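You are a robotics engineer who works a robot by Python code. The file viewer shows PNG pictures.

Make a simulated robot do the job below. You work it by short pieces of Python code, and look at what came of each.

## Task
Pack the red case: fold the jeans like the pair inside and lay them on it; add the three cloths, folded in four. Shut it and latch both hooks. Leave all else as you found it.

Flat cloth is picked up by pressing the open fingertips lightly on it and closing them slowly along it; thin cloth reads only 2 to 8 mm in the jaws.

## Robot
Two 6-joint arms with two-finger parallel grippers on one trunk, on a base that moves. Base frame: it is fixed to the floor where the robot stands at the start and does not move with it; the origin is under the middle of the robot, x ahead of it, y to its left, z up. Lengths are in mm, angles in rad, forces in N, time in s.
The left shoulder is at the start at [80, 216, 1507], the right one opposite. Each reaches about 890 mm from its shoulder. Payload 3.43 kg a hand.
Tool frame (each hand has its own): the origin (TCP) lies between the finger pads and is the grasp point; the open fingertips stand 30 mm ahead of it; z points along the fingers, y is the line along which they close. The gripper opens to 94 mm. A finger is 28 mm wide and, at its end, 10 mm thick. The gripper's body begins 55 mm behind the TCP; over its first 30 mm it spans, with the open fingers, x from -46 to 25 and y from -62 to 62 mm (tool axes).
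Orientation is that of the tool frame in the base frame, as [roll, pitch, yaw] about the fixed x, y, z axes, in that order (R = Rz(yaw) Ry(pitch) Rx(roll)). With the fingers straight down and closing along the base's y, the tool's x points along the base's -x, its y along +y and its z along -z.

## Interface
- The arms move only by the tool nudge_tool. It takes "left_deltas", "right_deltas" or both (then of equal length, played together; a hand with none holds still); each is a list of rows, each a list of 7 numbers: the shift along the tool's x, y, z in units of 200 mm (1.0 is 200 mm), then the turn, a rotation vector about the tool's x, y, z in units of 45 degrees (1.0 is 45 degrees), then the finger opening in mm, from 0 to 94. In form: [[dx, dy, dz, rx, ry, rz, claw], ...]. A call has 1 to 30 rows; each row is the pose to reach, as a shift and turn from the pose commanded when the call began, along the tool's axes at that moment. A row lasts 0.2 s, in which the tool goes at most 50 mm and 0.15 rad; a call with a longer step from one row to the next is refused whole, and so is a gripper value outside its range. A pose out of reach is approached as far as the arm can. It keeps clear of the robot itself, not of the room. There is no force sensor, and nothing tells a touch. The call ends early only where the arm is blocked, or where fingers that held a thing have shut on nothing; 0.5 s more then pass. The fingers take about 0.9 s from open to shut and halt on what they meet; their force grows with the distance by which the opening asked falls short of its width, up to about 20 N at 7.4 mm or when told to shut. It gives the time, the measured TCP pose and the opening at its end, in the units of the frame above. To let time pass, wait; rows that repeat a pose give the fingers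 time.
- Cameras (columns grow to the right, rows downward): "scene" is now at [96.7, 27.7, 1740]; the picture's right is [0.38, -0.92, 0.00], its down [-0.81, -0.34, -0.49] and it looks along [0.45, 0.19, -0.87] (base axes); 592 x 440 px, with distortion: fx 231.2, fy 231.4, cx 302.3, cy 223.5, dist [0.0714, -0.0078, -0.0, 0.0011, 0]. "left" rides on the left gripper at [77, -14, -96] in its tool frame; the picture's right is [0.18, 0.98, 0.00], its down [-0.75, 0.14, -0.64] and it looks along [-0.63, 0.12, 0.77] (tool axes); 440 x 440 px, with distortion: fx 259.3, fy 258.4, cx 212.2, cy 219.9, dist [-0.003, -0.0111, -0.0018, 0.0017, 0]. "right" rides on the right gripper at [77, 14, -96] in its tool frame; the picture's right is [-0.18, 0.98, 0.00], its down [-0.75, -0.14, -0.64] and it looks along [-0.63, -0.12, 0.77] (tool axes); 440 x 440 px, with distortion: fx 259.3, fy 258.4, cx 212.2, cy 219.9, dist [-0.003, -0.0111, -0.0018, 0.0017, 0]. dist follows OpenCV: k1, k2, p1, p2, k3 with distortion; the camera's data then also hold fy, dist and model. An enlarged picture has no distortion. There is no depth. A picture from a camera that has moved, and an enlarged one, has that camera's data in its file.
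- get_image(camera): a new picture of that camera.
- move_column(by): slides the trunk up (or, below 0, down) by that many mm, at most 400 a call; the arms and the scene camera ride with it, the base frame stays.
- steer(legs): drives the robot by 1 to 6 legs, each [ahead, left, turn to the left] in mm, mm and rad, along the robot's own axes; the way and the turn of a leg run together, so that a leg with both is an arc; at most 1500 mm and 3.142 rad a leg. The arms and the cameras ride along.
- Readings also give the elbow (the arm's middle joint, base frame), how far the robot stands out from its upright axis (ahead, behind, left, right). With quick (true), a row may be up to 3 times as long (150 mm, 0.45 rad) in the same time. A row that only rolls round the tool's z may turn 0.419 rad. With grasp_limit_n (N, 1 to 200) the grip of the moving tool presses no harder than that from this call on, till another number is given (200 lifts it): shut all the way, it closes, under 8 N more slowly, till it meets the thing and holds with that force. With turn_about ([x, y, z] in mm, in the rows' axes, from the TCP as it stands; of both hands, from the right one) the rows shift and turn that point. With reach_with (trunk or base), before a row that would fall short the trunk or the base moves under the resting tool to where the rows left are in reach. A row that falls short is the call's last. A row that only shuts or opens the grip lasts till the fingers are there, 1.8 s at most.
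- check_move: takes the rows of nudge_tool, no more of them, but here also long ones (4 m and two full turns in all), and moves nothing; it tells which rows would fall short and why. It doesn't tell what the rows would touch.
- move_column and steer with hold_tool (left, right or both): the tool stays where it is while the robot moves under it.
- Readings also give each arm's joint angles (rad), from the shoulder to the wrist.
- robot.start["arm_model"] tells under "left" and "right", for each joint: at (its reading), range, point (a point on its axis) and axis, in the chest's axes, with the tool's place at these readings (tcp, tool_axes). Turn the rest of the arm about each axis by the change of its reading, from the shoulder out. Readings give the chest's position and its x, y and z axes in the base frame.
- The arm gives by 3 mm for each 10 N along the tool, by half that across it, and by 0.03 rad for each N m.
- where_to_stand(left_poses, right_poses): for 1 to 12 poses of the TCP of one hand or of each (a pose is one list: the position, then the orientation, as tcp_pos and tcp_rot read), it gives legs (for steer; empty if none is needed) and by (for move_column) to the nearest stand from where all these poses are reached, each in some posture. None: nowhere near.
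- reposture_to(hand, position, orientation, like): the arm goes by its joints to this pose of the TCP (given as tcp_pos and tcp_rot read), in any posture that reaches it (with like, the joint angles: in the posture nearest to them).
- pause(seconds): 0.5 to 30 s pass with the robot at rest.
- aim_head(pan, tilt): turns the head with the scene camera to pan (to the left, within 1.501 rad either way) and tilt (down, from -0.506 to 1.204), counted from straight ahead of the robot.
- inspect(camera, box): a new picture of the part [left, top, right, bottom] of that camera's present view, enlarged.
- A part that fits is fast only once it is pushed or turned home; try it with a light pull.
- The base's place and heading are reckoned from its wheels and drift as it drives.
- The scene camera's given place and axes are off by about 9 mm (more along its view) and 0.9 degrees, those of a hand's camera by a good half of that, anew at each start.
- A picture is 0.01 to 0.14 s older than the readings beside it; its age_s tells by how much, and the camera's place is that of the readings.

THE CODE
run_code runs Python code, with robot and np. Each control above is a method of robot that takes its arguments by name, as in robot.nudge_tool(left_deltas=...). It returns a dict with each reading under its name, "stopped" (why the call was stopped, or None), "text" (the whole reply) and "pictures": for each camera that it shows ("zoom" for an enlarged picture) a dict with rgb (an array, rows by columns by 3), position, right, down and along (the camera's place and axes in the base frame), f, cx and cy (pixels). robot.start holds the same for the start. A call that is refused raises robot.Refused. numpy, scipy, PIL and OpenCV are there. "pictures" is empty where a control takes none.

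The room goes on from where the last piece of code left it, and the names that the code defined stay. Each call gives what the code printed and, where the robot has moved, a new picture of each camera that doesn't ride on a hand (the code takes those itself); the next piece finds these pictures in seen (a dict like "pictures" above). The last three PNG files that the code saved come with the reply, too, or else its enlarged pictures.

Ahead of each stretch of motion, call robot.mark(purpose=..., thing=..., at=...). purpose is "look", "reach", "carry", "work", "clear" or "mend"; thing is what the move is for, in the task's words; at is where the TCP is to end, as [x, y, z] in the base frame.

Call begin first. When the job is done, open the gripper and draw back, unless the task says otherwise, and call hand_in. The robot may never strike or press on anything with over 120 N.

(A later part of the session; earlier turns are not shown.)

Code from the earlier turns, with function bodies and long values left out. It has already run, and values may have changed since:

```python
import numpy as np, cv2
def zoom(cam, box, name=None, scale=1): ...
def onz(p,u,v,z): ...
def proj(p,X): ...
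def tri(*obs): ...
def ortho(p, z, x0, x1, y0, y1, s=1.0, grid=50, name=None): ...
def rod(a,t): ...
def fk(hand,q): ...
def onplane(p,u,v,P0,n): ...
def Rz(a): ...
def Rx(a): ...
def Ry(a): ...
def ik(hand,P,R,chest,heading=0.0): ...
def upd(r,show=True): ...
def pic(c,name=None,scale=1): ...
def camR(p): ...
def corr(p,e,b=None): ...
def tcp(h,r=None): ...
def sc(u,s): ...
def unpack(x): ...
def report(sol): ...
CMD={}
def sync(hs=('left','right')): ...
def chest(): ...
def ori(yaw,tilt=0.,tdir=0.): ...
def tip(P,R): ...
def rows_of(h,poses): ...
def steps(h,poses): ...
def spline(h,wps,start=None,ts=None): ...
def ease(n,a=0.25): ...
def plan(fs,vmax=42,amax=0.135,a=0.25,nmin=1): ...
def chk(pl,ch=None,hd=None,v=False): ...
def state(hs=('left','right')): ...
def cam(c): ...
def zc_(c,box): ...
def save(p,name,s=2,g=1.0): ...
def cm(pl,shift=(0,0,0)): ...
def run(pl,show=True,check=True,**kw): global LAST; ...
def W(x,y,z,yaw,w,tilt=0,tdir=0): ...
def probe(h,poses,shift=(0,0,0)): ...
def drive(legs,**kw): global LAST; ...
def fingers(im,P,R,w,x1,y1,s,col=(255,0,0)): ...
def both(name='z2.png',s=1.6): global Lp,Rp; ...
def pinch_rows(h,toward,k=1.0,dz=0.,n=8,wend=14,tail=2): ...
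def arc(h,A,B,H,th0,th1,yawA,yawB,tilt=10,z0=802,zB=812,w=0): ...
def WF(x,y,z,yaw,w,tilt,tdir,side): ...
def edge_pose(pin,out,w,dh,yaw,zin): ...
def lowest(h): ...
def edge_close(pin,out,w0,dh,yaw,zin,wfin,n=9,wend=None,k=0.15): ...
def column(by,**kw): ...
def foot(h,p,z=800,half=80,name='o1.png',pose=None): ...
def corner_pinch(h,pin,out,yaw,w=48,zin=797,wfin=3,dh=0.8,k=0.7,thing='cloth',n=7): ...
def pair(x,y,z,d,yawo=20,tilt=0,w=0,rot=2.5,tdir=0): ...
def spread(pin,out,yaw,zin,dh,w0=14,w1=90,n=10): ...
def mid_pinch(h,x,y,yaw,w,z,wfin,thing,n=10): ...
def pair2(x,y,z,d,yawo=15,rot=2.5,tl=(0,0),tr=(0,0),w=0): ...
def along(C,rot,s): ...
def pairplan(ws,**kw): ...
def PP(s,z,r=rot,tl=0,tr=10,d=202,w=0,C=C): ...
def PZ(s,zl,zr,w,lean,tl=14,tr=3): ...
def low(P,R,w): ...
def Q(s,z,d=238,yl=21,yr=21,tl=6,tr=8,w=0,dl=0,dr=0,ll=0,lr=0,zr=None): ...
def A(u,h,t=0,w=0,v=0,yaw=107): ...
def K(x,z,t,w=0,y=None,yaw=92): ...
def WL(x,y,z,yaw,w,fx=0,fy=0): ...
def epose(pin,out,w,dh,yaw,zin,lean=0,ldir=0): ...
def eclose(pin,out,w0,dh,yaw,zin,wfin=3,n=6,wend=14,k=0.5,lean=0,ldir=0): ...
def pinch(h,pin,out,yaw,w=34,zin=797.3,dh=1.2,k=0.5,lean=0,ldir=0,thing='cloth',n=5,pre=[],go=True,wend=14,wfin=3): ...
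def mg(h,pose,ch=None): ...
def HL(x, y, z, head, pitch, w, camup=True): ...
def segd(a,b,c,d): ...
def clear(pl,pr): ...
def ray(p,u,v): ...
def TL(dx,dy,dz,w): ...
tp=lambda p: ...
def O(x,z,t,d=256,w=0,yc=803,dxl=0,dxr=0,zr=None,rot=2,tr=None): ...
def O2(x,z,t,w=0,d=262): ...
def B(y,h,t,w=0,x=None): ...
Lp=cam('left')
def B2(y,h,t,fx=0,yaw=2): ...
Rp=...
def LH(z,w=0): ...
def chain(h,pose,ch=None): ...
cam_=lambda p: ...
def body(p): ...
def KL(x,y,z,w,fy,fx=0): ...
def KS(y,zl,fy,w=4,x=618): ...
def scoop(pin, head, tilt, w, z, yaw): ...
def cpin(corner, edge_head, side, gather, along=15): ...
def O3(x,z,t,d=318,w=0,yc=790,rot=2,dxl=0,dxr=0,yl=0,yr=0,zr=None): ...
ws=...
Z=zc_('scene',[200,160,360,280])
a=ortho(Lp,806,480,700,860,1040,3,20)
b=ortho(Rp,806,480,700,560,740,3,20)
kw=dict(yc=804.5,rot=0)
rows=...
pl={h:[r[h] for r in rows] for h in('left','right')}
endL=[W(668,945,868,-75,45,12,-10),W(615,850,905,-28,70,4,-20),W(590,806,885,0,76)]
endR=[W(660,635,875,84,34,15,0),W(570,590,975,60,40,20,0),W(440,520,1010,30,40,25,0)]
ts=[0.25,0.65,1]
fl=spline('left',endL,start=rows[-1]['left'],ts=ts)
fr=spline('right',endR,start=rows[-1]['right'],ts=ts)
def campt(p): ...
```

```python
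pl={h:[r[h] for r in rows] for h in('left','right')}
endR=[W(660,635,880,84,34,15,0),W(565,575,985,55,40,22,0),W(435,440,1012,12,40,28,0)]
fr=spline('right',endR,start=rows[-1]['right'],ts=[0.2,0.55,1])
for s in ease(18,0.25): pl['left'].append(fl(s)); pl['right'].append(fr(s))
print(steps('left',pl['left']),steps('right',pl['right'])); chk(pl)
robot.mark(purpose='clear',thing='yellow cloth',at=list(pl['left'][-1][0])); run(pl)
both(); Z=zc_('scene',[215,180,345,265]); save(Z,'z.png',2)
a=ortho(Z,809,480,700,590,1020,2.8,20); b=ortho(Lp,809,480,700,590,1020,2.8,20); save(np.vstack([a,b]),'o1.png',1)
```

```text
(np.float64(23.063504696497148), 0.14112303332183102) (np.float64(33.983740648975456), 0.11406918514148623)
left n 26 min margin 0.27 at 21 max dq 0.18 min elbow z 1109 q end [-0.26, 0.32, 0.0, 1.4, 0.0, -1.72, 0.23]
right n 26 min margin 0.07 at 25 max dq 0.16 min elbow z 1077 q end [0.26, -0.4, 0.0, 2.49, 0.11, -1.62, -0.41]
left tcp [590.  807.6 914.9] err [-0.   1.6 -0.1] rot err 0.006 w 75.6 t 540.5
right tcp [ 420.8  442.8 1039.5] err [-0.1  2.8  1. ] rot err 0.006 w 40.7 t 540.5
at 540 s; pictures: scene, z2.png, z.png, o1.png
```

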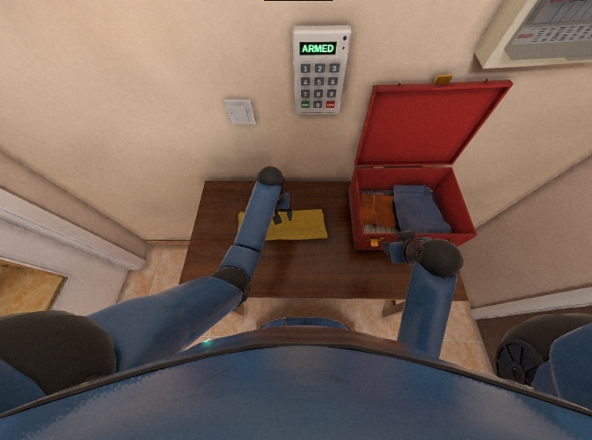

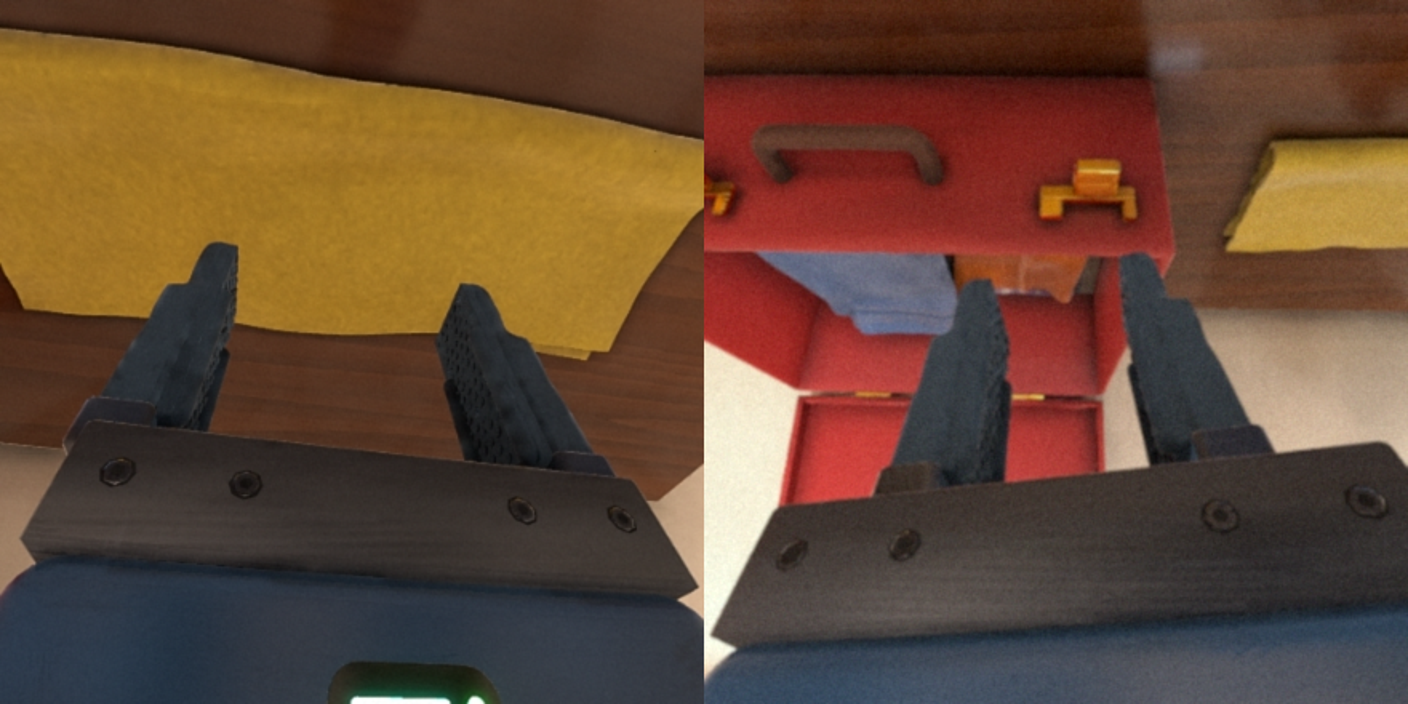

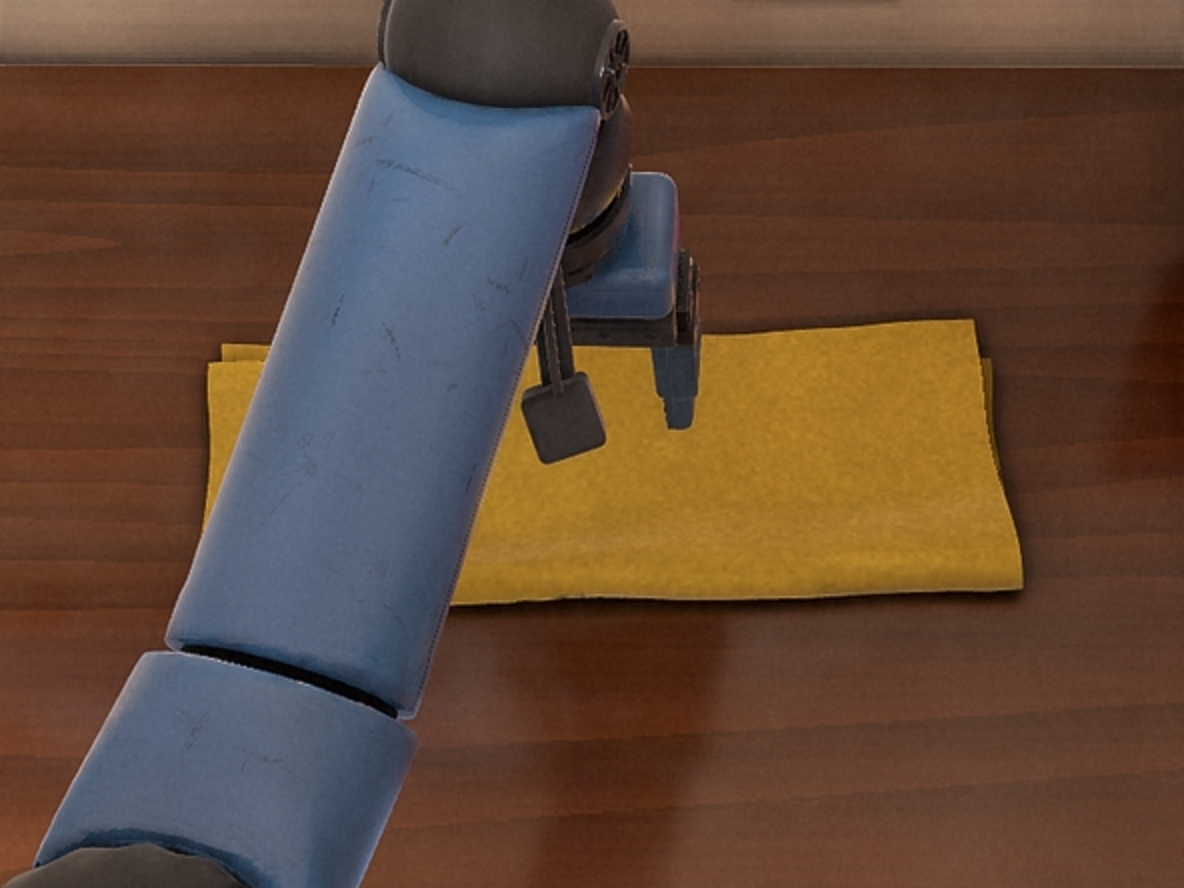

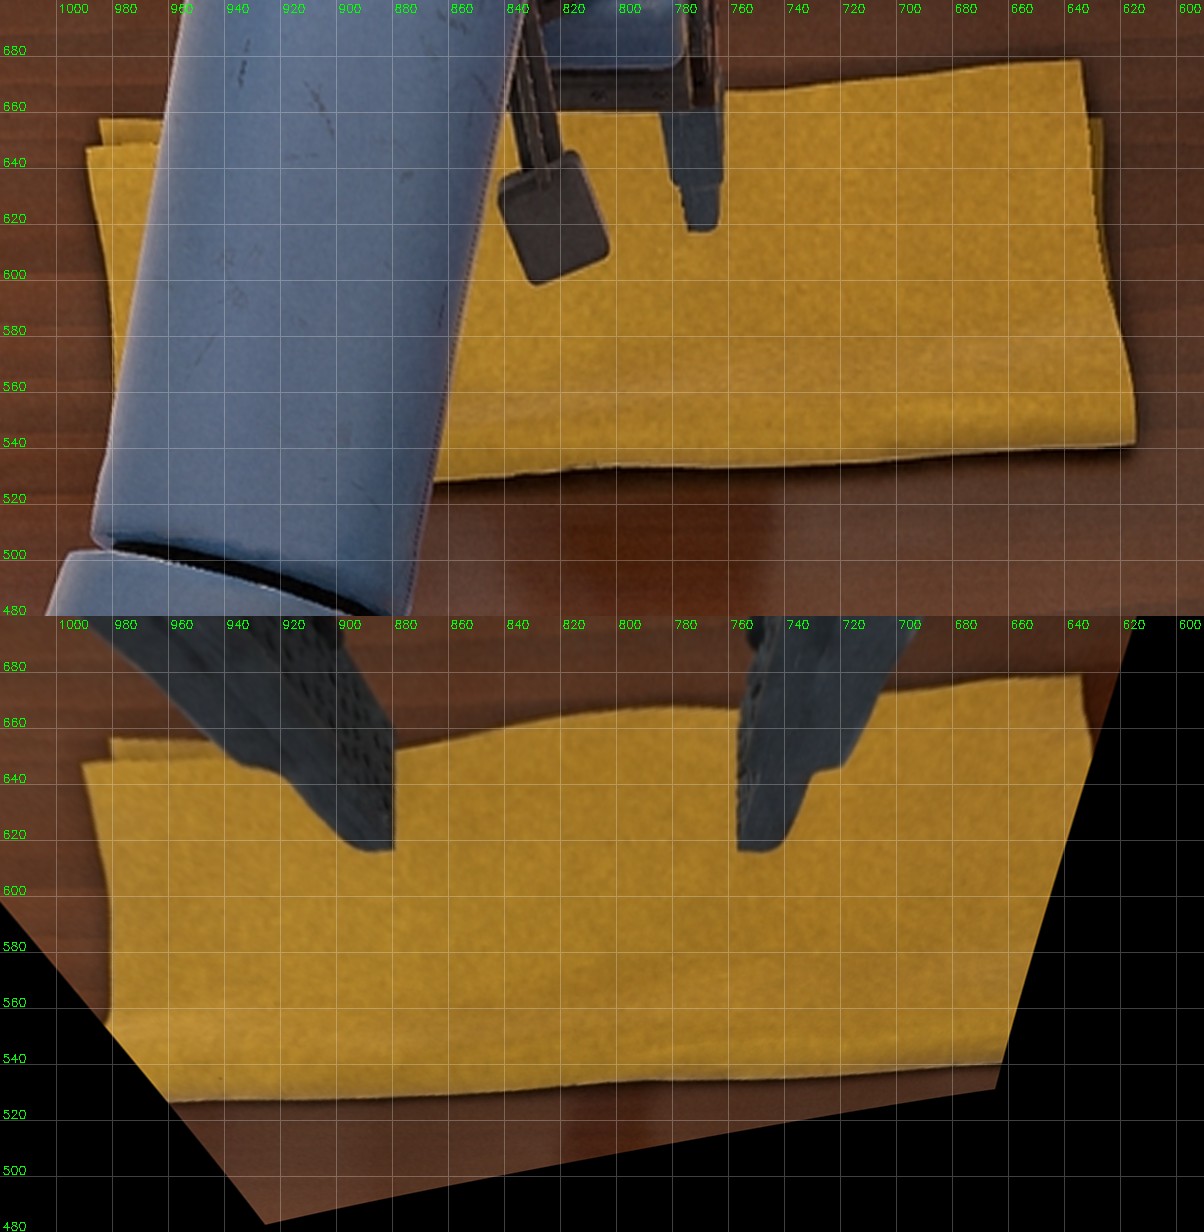

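```python
X0,Y0=594,800.5
pl=plan({'left':spline('left',[W(X0,Y0,825,3,76),W(X0,Y0,806.2,3,76)])},vmax=22)
pl['left']+=[W(X0,Y0,806.2,3,w) for w in(70,62,54,46,38,30,22,0)]
chk(pl)
robot.mark(purpose='reach',thing='yellow cloth',at=list(pl['left'][-1][0])); run(pl); print(lowest('left'))
both(); Z=zc_('scene',[215,180,345,265]); save(Z,'z.png',2)
```

```text
left n 13 min margin 0.32 at 0 max dq 0.08 min elbow z 1110 q end [-0.27, 0.36, 0.0, 1.09, 0.0, -1.45, 0.3]
left tcp [594.2 802.7 837.7] err [0.2 2.2 1.5] rot err 0.002 w 9.9 t 546.6
[807.7, 807.7]
at 547 s; pictures: scene, z2.png, z.png
```

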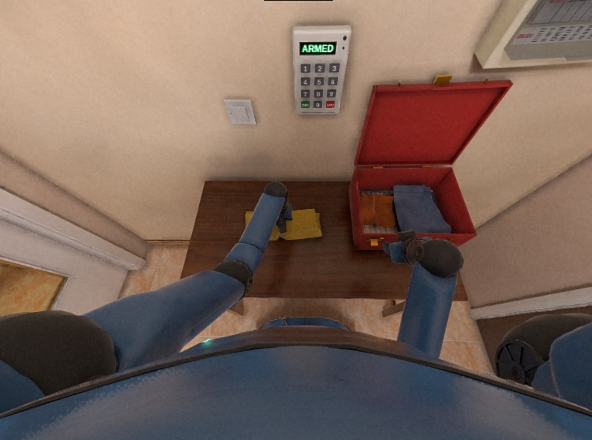

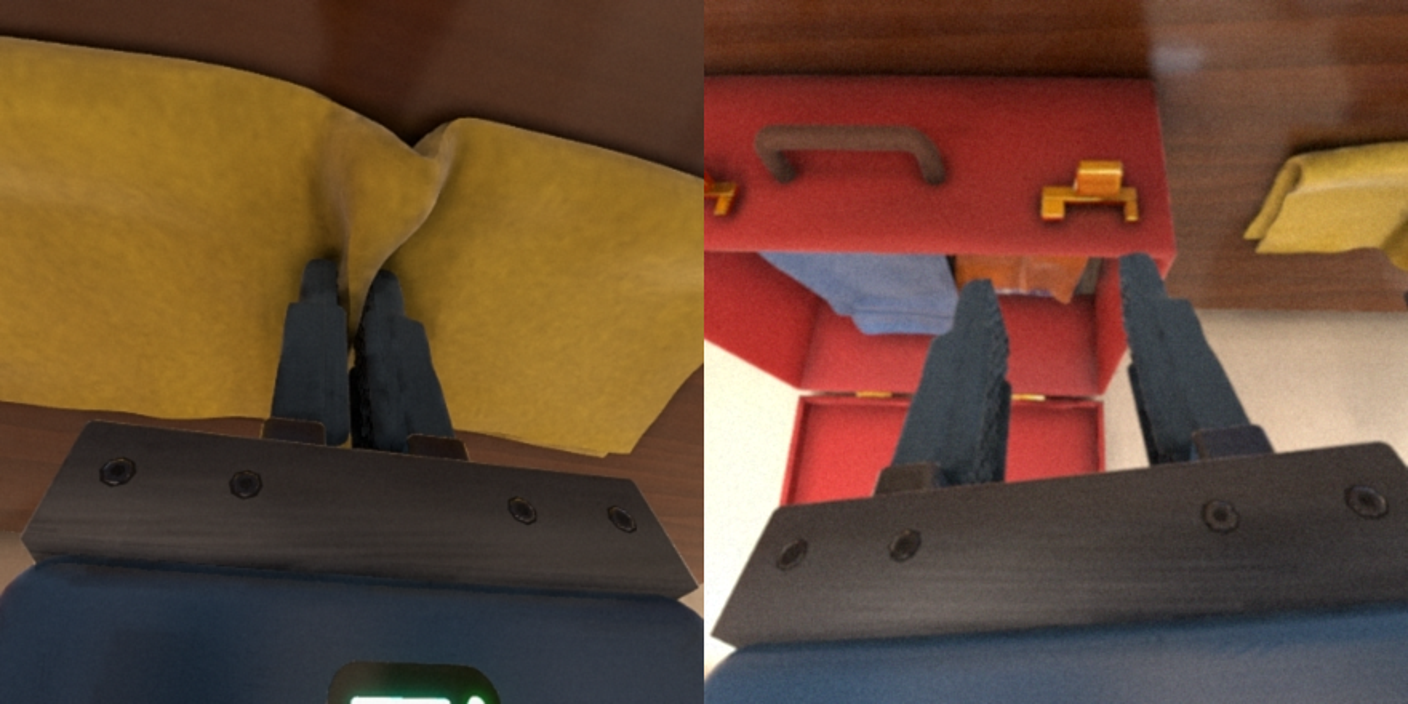

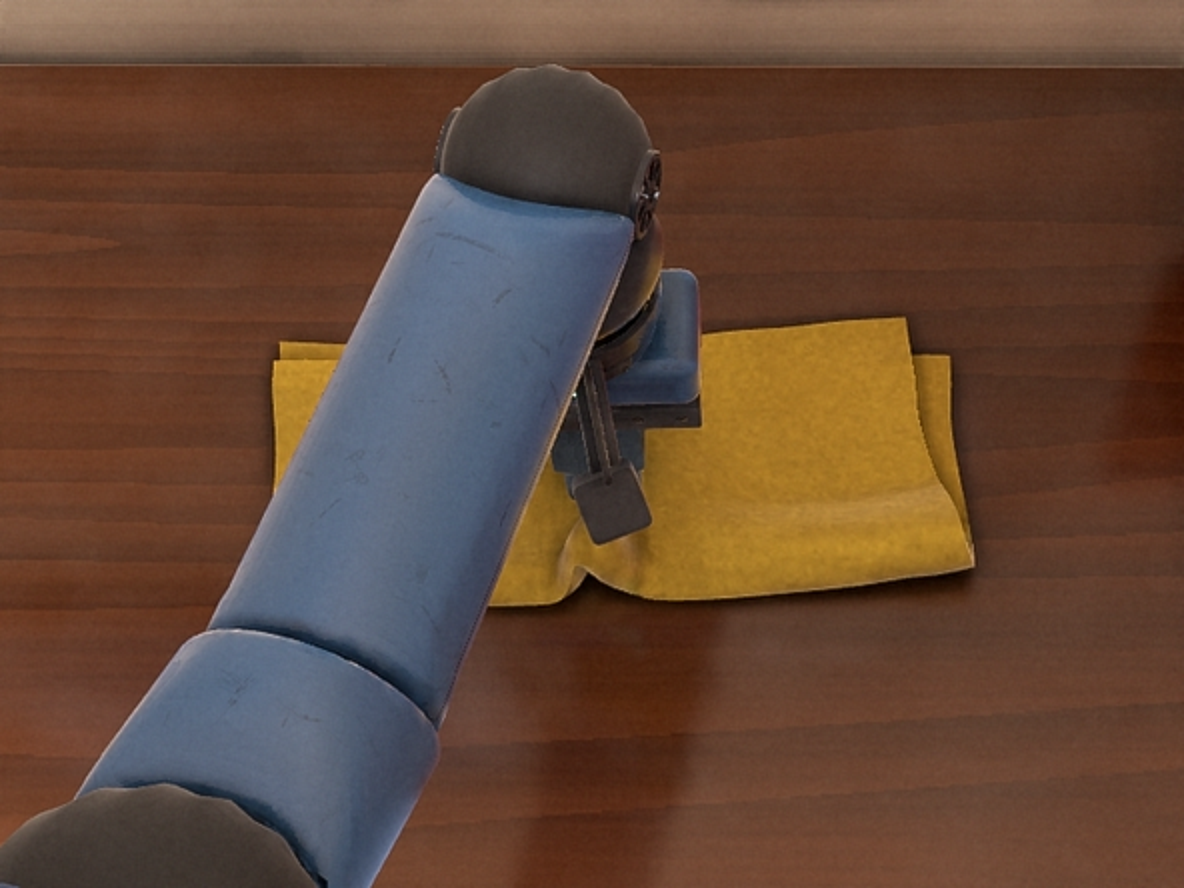

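```python
pl=plan({'left':spline('left',[W(X0,Y0,880,3,0),W(X0+3,Y0,962,3,0,2,3)])},vmax=18); chk(pl)
robot.mark(purpose='work',thing='yellow cloth',at=list(pl['left'][-1][0])); run(pl)
both(); Z=zc_('scene',[245,170,325,240]); save(Z,'z.png',2)
save(zc_('right',[300,60,440,200]),'z3.png',1.6)
```

```text
left n 11 min margin 0.09 at 10 max dq 0.07 min elbow z 1111 q end [-0.27, 0.36, 0.0, 1.59, -0.01, -1.91, 0.3]
left tcp [596.2 802.3 991.6] err [ 0.2  1.9 -0.4] rot err 0.005 w 9.1 t 549.2
at 550 s; pictures: scene, z2.png, z.png, z3.png
```

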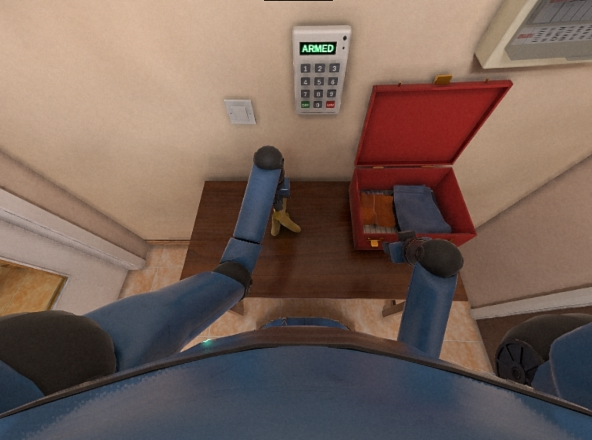

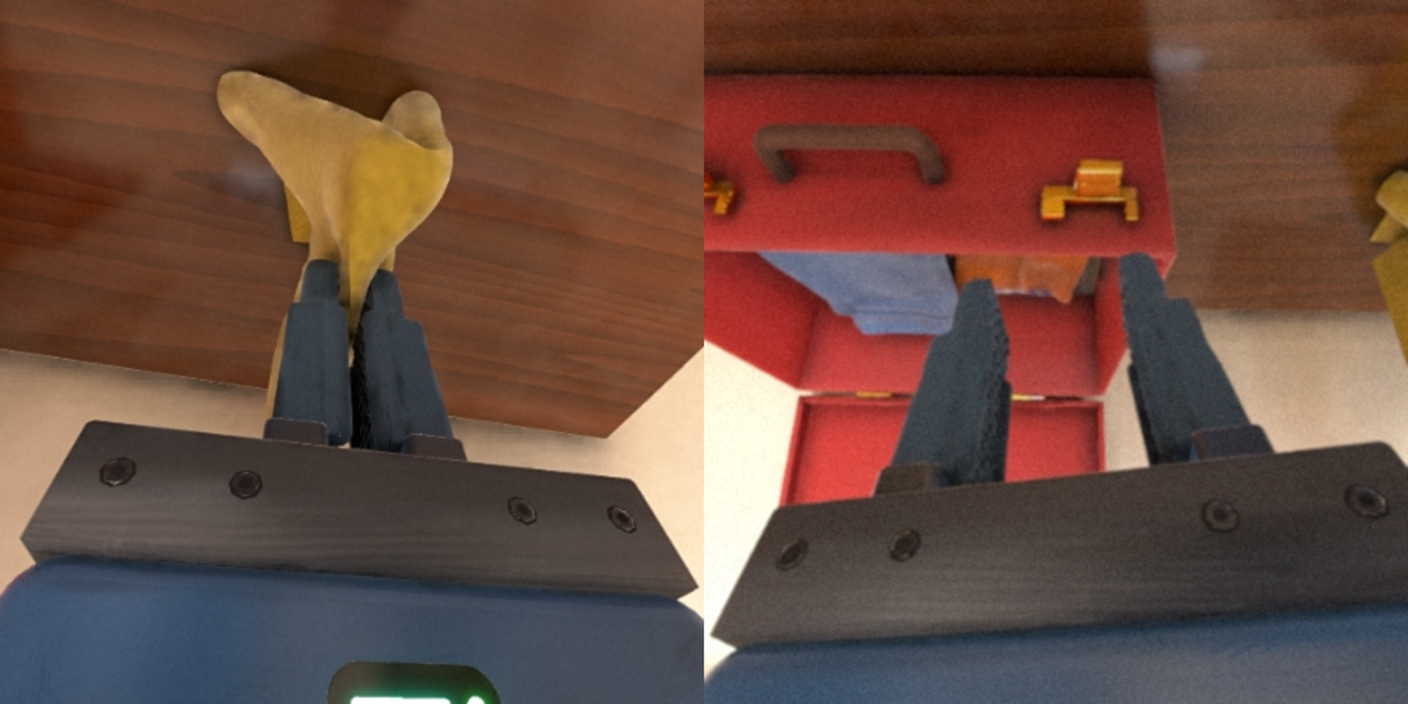

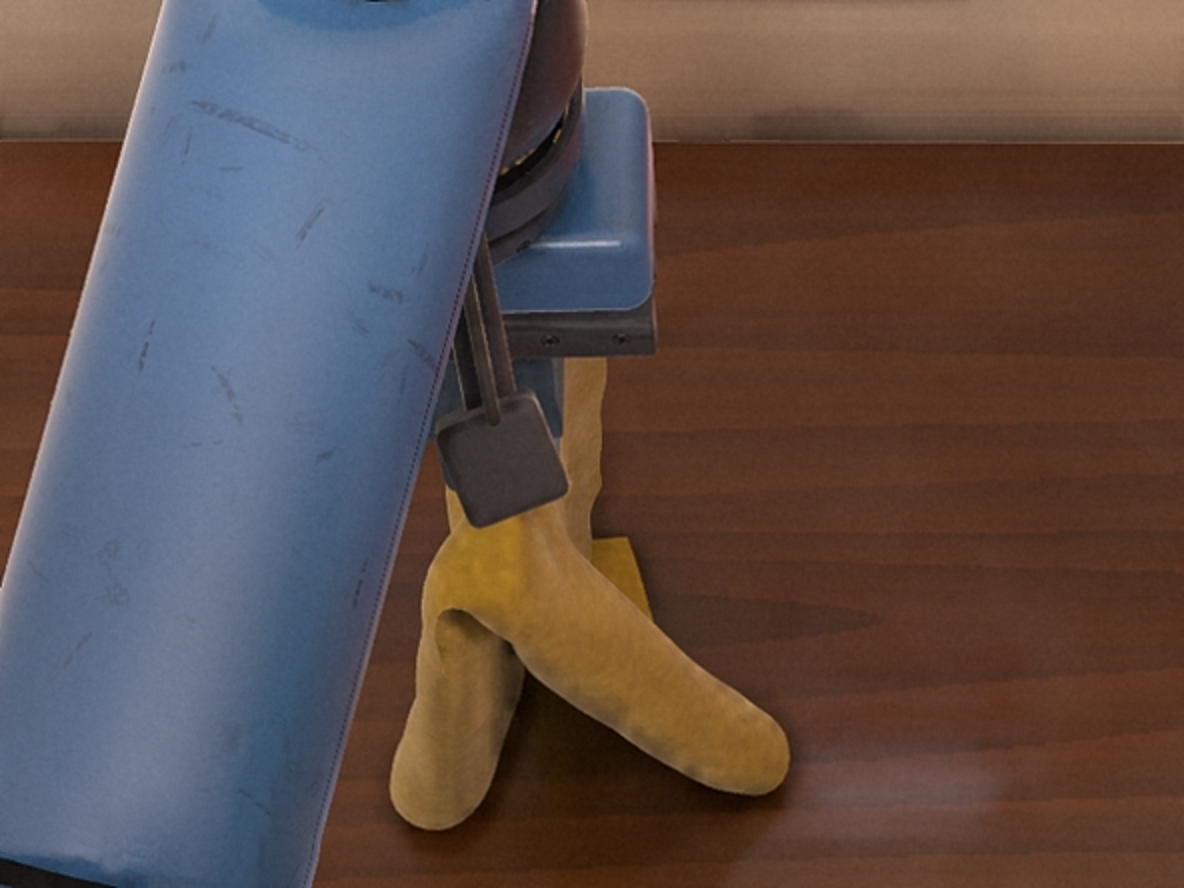

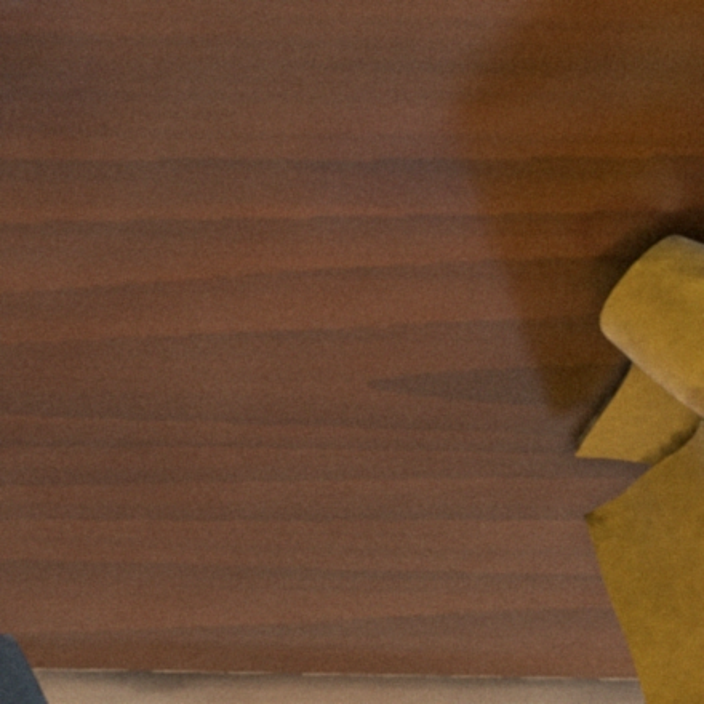

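```python
Rz_=zc_('right',[300,60,440,200])
print('inner corner',tri((Z,628/2,538/2),(Rz_,578/1.6,456/1.6)),tri((Z,628/2,538/2),(Lp,293/1.6,241/1.6)))
print('crease R',tri((Z,770/2,775/2),(Lp,228/1.6,82/1.6)),'crease L',tri((Z,432/2,815/2),(Lp,418/1.6,98/1.6)))
o,d=ray(Rz_,585/1.6,516/1.6); print('outer corner ray',[np.round(o+d*(y-o[1])/d[1]).tolist() for y in(770,780,790)])
save(zc_('left',[120,30,320,230]),'z.png',2)
save(zc_('right',[370,80,440,240]),'z3.png',2)
```

```text
inner corner (array([659.1, 778.8, 807.1]), [0.7, 0.7]) (array([668.2, 780.6, 790.2]), [0.0, 0.0])
crease R (array([571. , 728.7, 808.4]), [0.1, 0.1]) crease L (array([553. , 835.6, 811.4]), [0.1, 0.1])
outer corner ray [[655.0, 770.0, 835.0], [666.0, 780.0, 827.0], [676.0, 790.0, 820.0]]
at 550 s; pictures: z.png, z3.png
```

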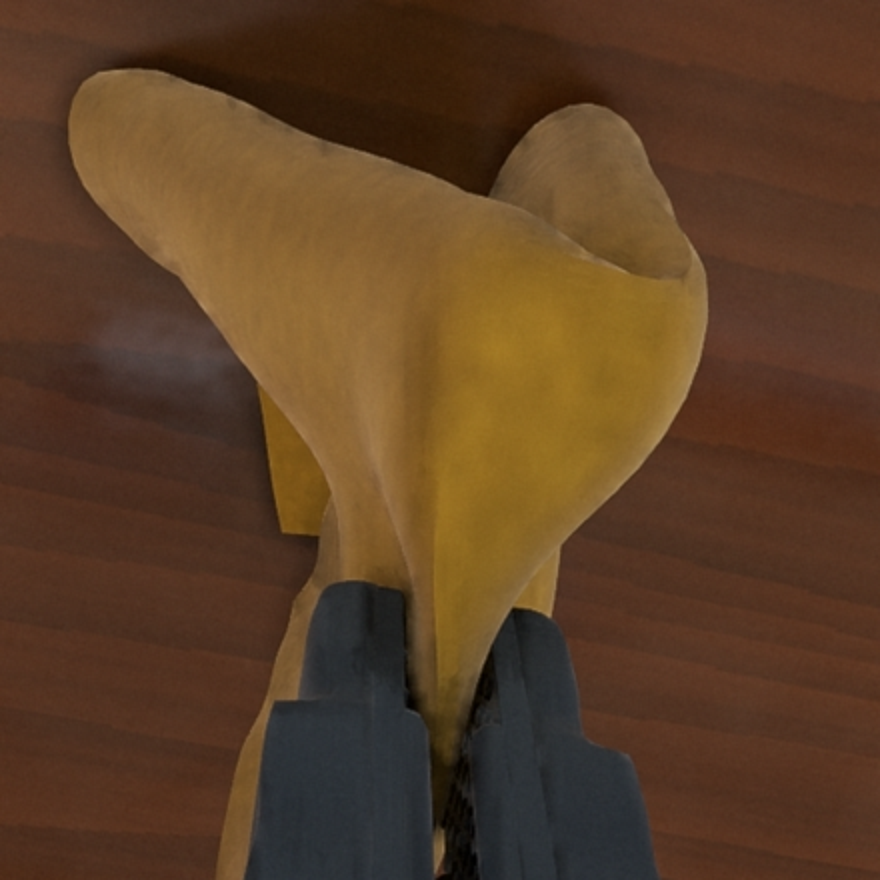

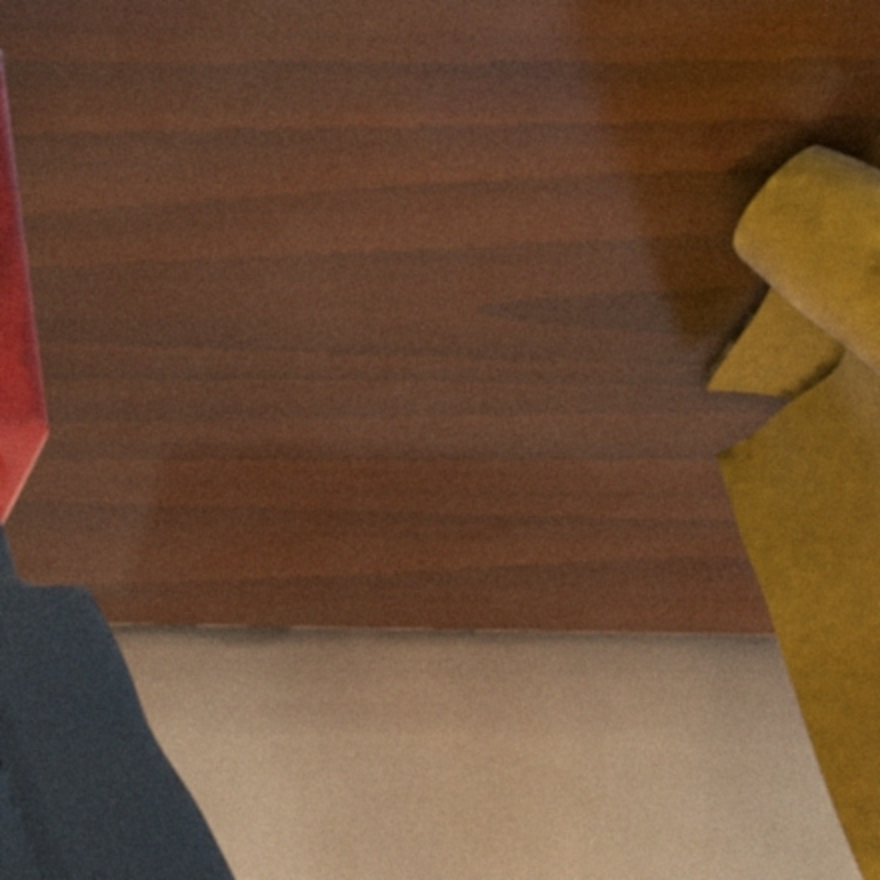

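```python
pl=plan({'left':spline('left',[W(605,798,1005,14,0,8,0),W(635,785,1080,58,0,22,0),W(665,765,1135,92,0,31,2)])},vmax=26,amax=0.12); chk(pl)
robot.mark(purpose='carry',thing='yellow cloth',at=list(pl['left'][-1][0])); run(pl)
both(); Z=zc_('scene',[250,140,340,215]); save(Z,'z.png',2)
```

```text
left n 17 min margin 0.05 at 3 max dq 0.11 min elbow z 1114 q end [-0.38, 0.46, 0.0, 1.92, -0.21, -1.87, 1.85]
left tcp [ 649.7  767.1 1160.3] err [ 0.1  2.6 -0.4] rot err 0.005 w 8.7 t 554.0
at 555 s; pictures: scene, z2.png, z.png
```

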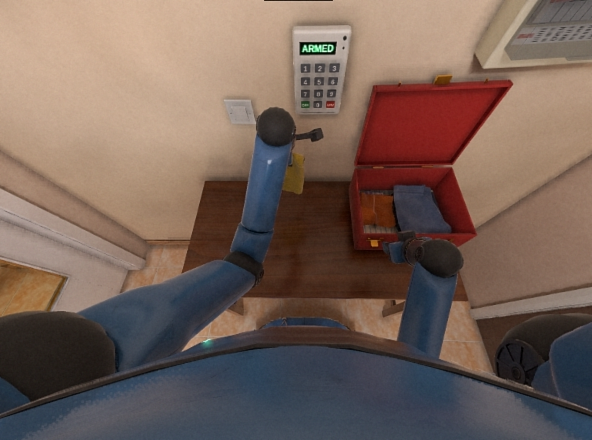

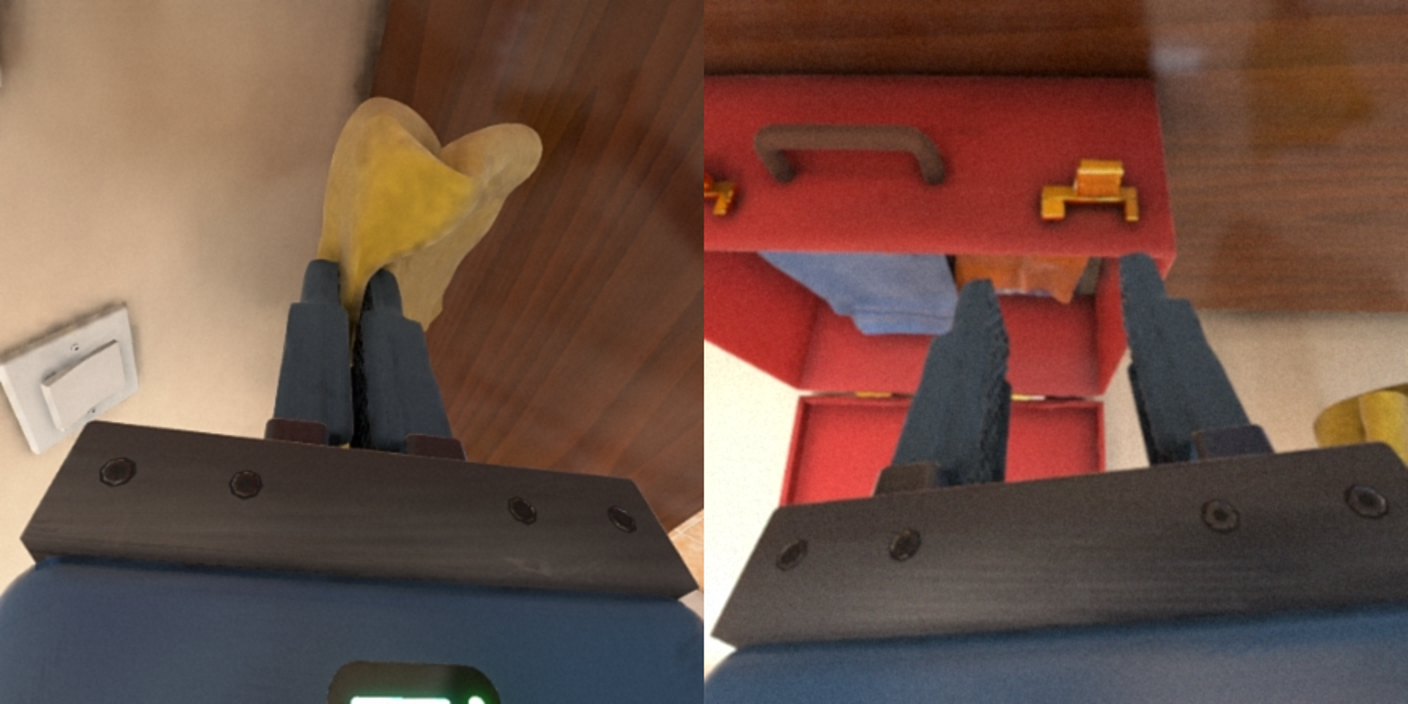

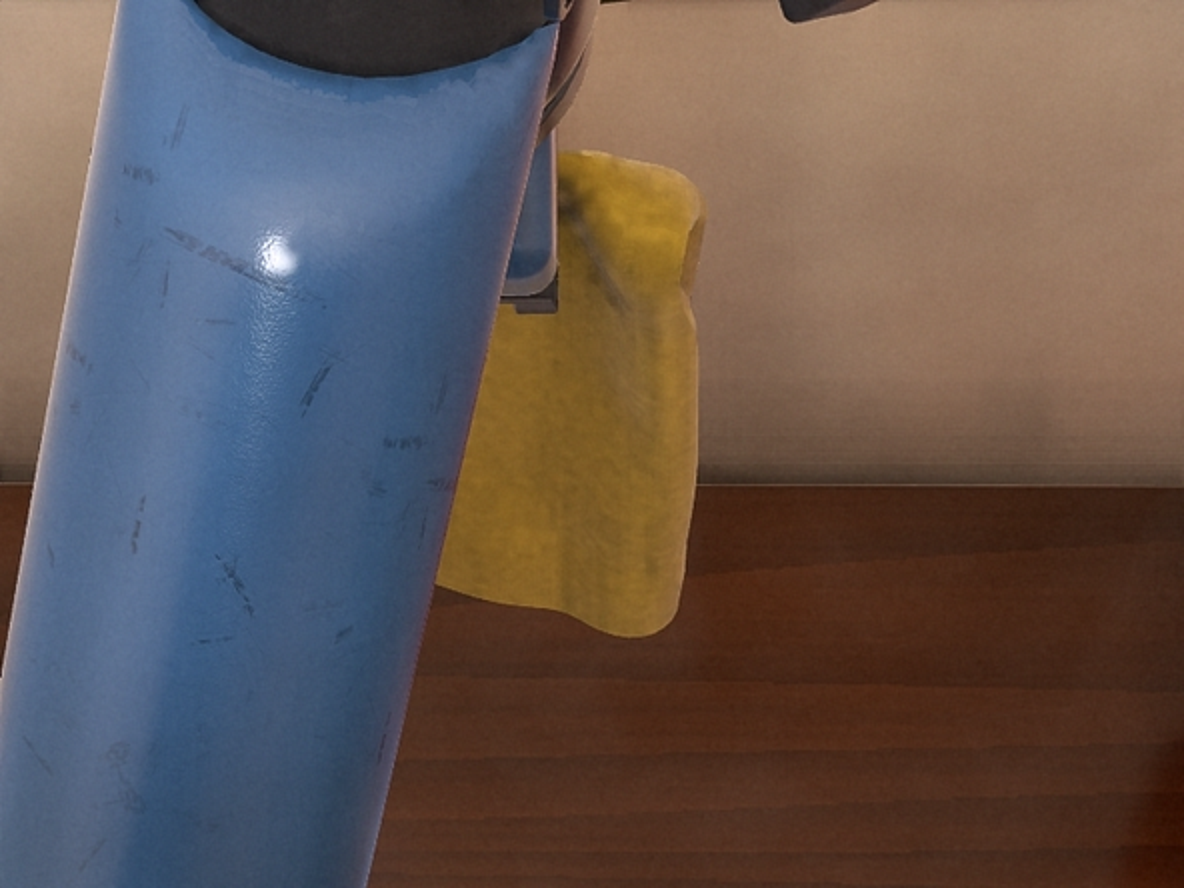

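```python
save(zc_('right',[360,210,440,290]),'z3.png',1.5)
robot.mark(purpose='carry',thing='yellow cloth',at=[650,450,1160])
drive([[-14,-318,0]]); c0,h0=chest()
both(); Z=zc_('scene',[250,130,390,245]); save(Z,'z.png',2)
```

```text
t 557.5 stopped: None
  left [644.0, 446.9, 1160.3] [-2.597, 0.0, -1.538] w 8.7 q [-0.377, 0.45, 0.0, 1.932, -0.208, -1.866, 1.848]
  right [415.4, 123.1, 1038.7] [-3.03, 0.48, -2.906] w 40.7 q [0.244, -0.4, 0.0, 2.496, 0.103, -1.614, -0.403]
  base [54.6, 382.5, 0.019] chest [53.0, 378.6, 1440.8]
at 558 s; pictures: scene, z3.png, z2.png, z.png
```

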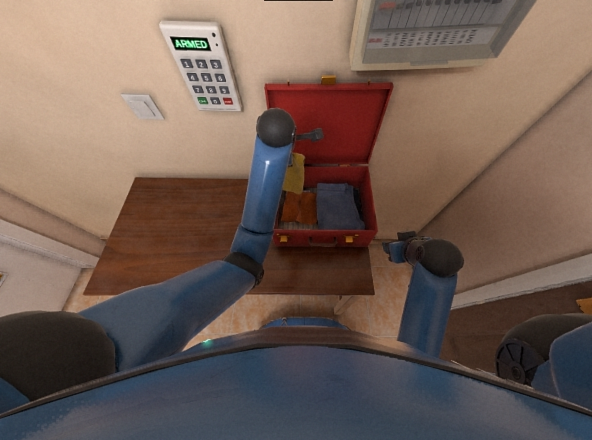

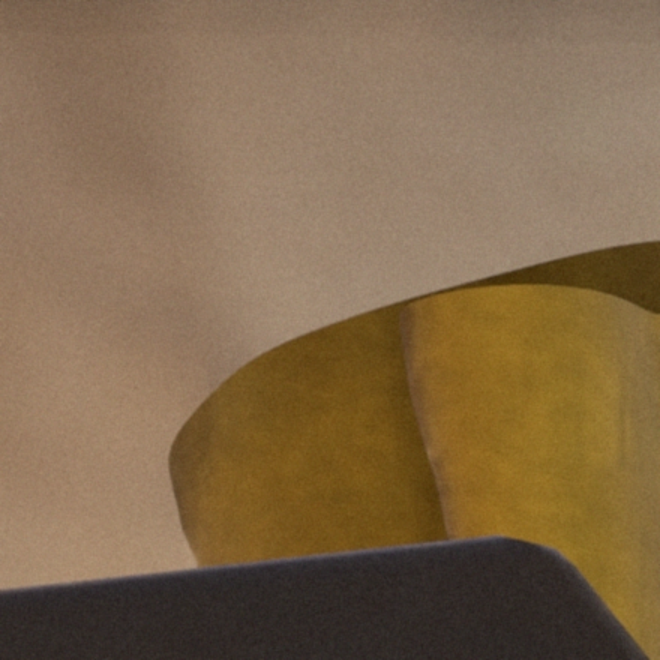

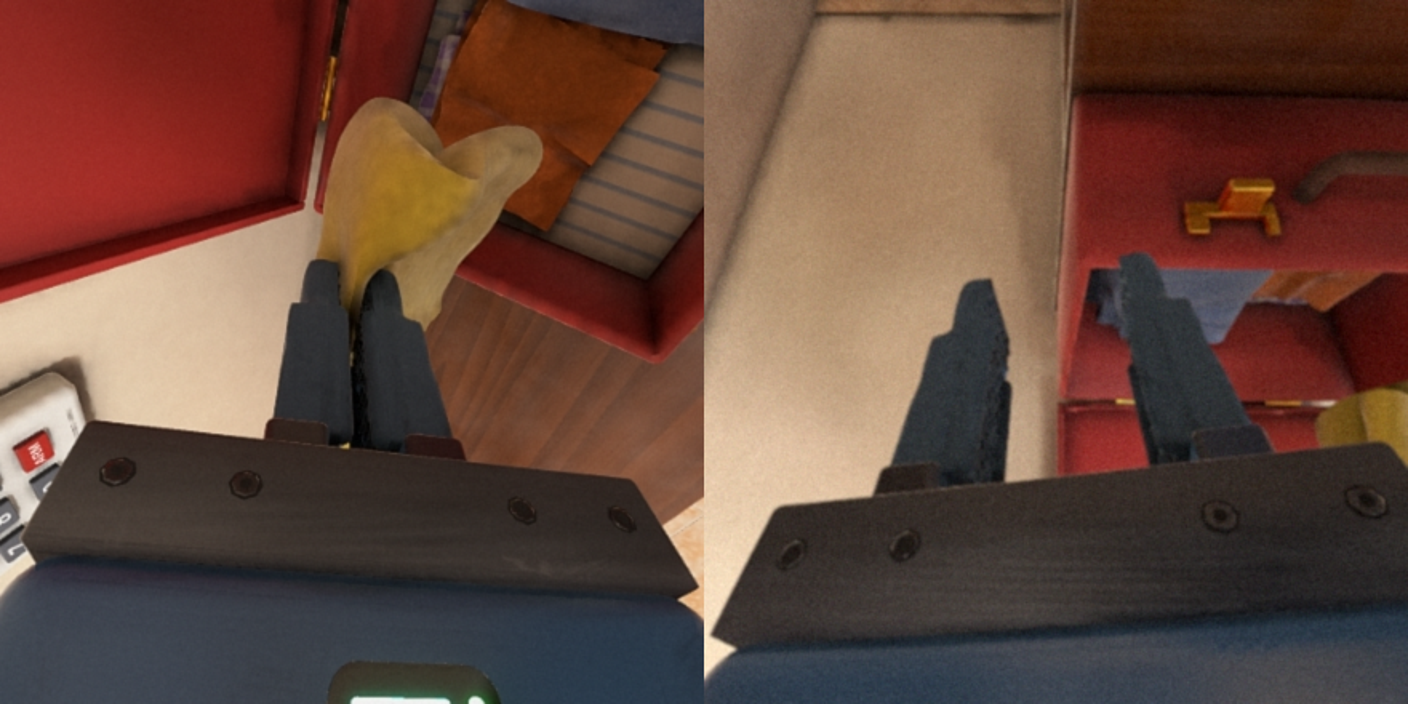

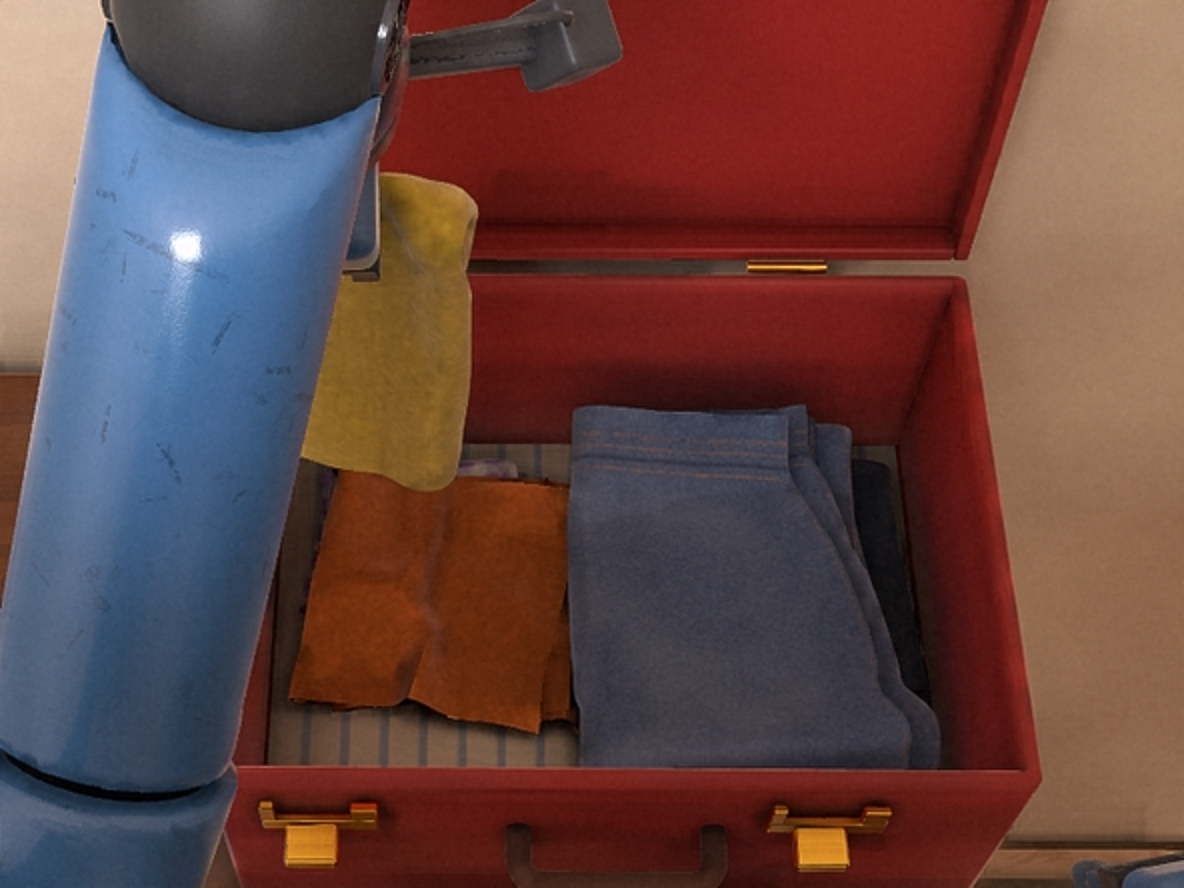

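```python
print('near crease end',tri((Z,440/2,486/2),(Lp,528/1.6,135/1.6)))
print('far crease end',tri((Lp,376/1.6,102/1.6),(Rp,(1322-704)/1.6,422/1.6)))
print('tips',tp(CMD['left']))
ortho(Z,870,480,820,130,540,2.6,20,'o1.png')
print('rim',[np.round(onz(Z,u/2,v/2,936)).tolist() for u,v in[(965,278),(1040,775),(240,770)]])
def KJ(x,z,t,w=0,y=275): return W(x,y+(x-650)*0.025,z,92,w,abs(t),2 if t>=0 else 182)
path=[W(690,380,1128,92,0,31,2),KJ(728,1085,29,y=292),KJ(735,1048,27),KJ(716,1020,25),KJ(680,984,23),KJ(636,940,21),KJ(604,905,20),KJ(592,893,20)]
pl=plan({'left':spline('left',path)},vmax=24); chk(pl,v=True); cm(pl)
print([clear(a,CMD['right']+(40,))[0] for a in pl['left']])
print([(round(body(p)[:,0].min()),round(body(p)[np.argmin(body(p)[:,0]),2])) for p in pl['left'][-5:]])
```

```text
near crease end (array([646.8, 405. , 959.1]), [1.3, 1.3])
far crease end (array([732.4, 413.2, 985.1]), [4.0, 4.0])
tips [ 659.5  447.4 1134.6]
rim [[799.0, 138.0, 936.0], [513.0, 135.0, 936.0], [508.0, 492.0, 936.0]]
left n 24 min margin 0.15 at 0 max dq 0.1 min elbow z 1126 q end [-0.72, 0.42, 0.0, 1.22, -0.24, -1.39, 2.32]
[0.15, 0.16, 0.17, 0.19, 0.22, 0.25, 0.28, 0.33, 0.38, 0.43, 0.48, 0.54, 0.56, 0.56, 0.55, 0.55, 0.55, 0.56, 0.56, 0.58, 0.59, 0.6, 0.61, 0.62]
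check: every row is in reach
[373, 368, 361, 352, 342, 332, 322, 312, 303, 296, 290, 286, 283, 275, 267, 258, 249, 239, 225, 213, 204, 196, 191, 188]
[(521, 1010), (511, 998), (503, 990), (496, 983), (493, 980)]
at 558 s; pictures: scene, o1.png
```

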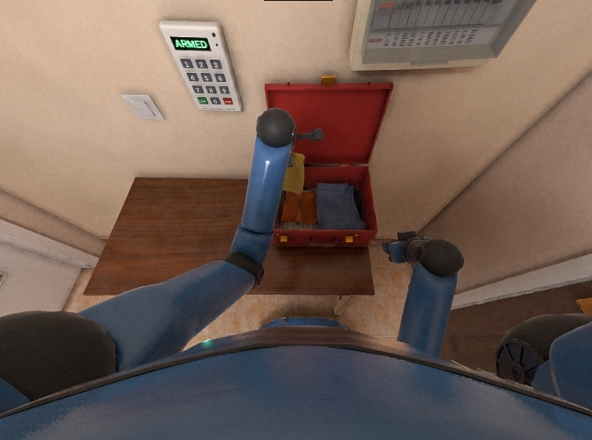

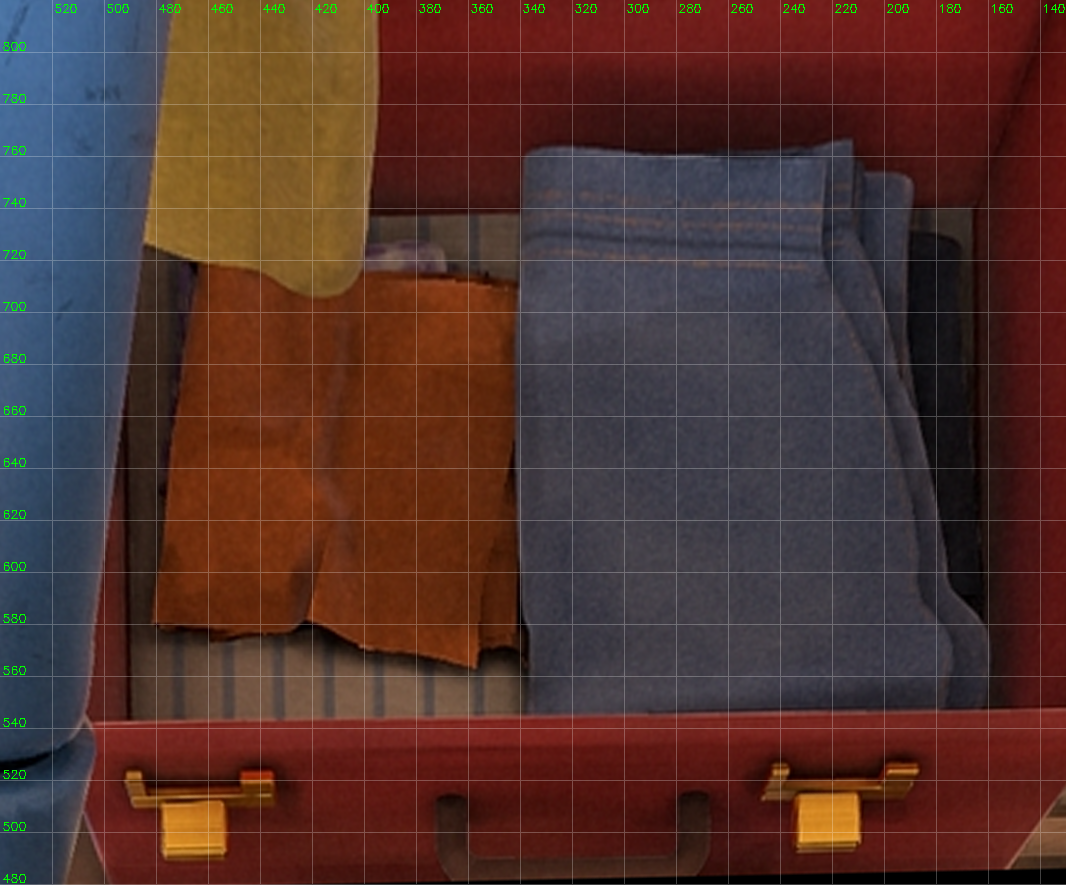

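```python
def KJ(x,z,t,w=0,y=262): return W(x,y+(x-650)*0.025,z,92,w,abs(t),2 if t>=0 else 182)
path=[W(685,365,1122,92,0,31,2),KJ(712,1084,30,y=280),KJ(746,1060,28,y=263),KJ(738,1042,27),KJ(700,1018,25),KJ(660,982,23),KJ(622,939,21),KJ(596,903,20)]
pl=plan({'left':spline('left',path)},vmax=20); chk(pl)
robot.mark(purpose='carry',thing='yellow cloth',at=list(pl['left'][-1][0])); run(pl)
both(); Z=zc_('scene',[290,160,390,240]); save(Z,'z.png',2)
a=ortho(Z,885,520,800,140,380,2.8,20); b=ortho(Lp,885,520,800,140,380,2.8,20); save(np.hstack([a,b]),'o1.png',1)
```

```text
left n 32 min margin 0.15 at 0 max dq 0.13 min elbow z 1132 q end [-0.74, 0.46, 0.0, 1.2, -0.24, -1.4, 2.33]
left tcp [585.5 261.2 931.4] err [-0.2  0.9  0.2] rot err 0.003 w 8.4 t 565.7
at 566 s; pictures: scene, z2.png, z.png, o1.png
```

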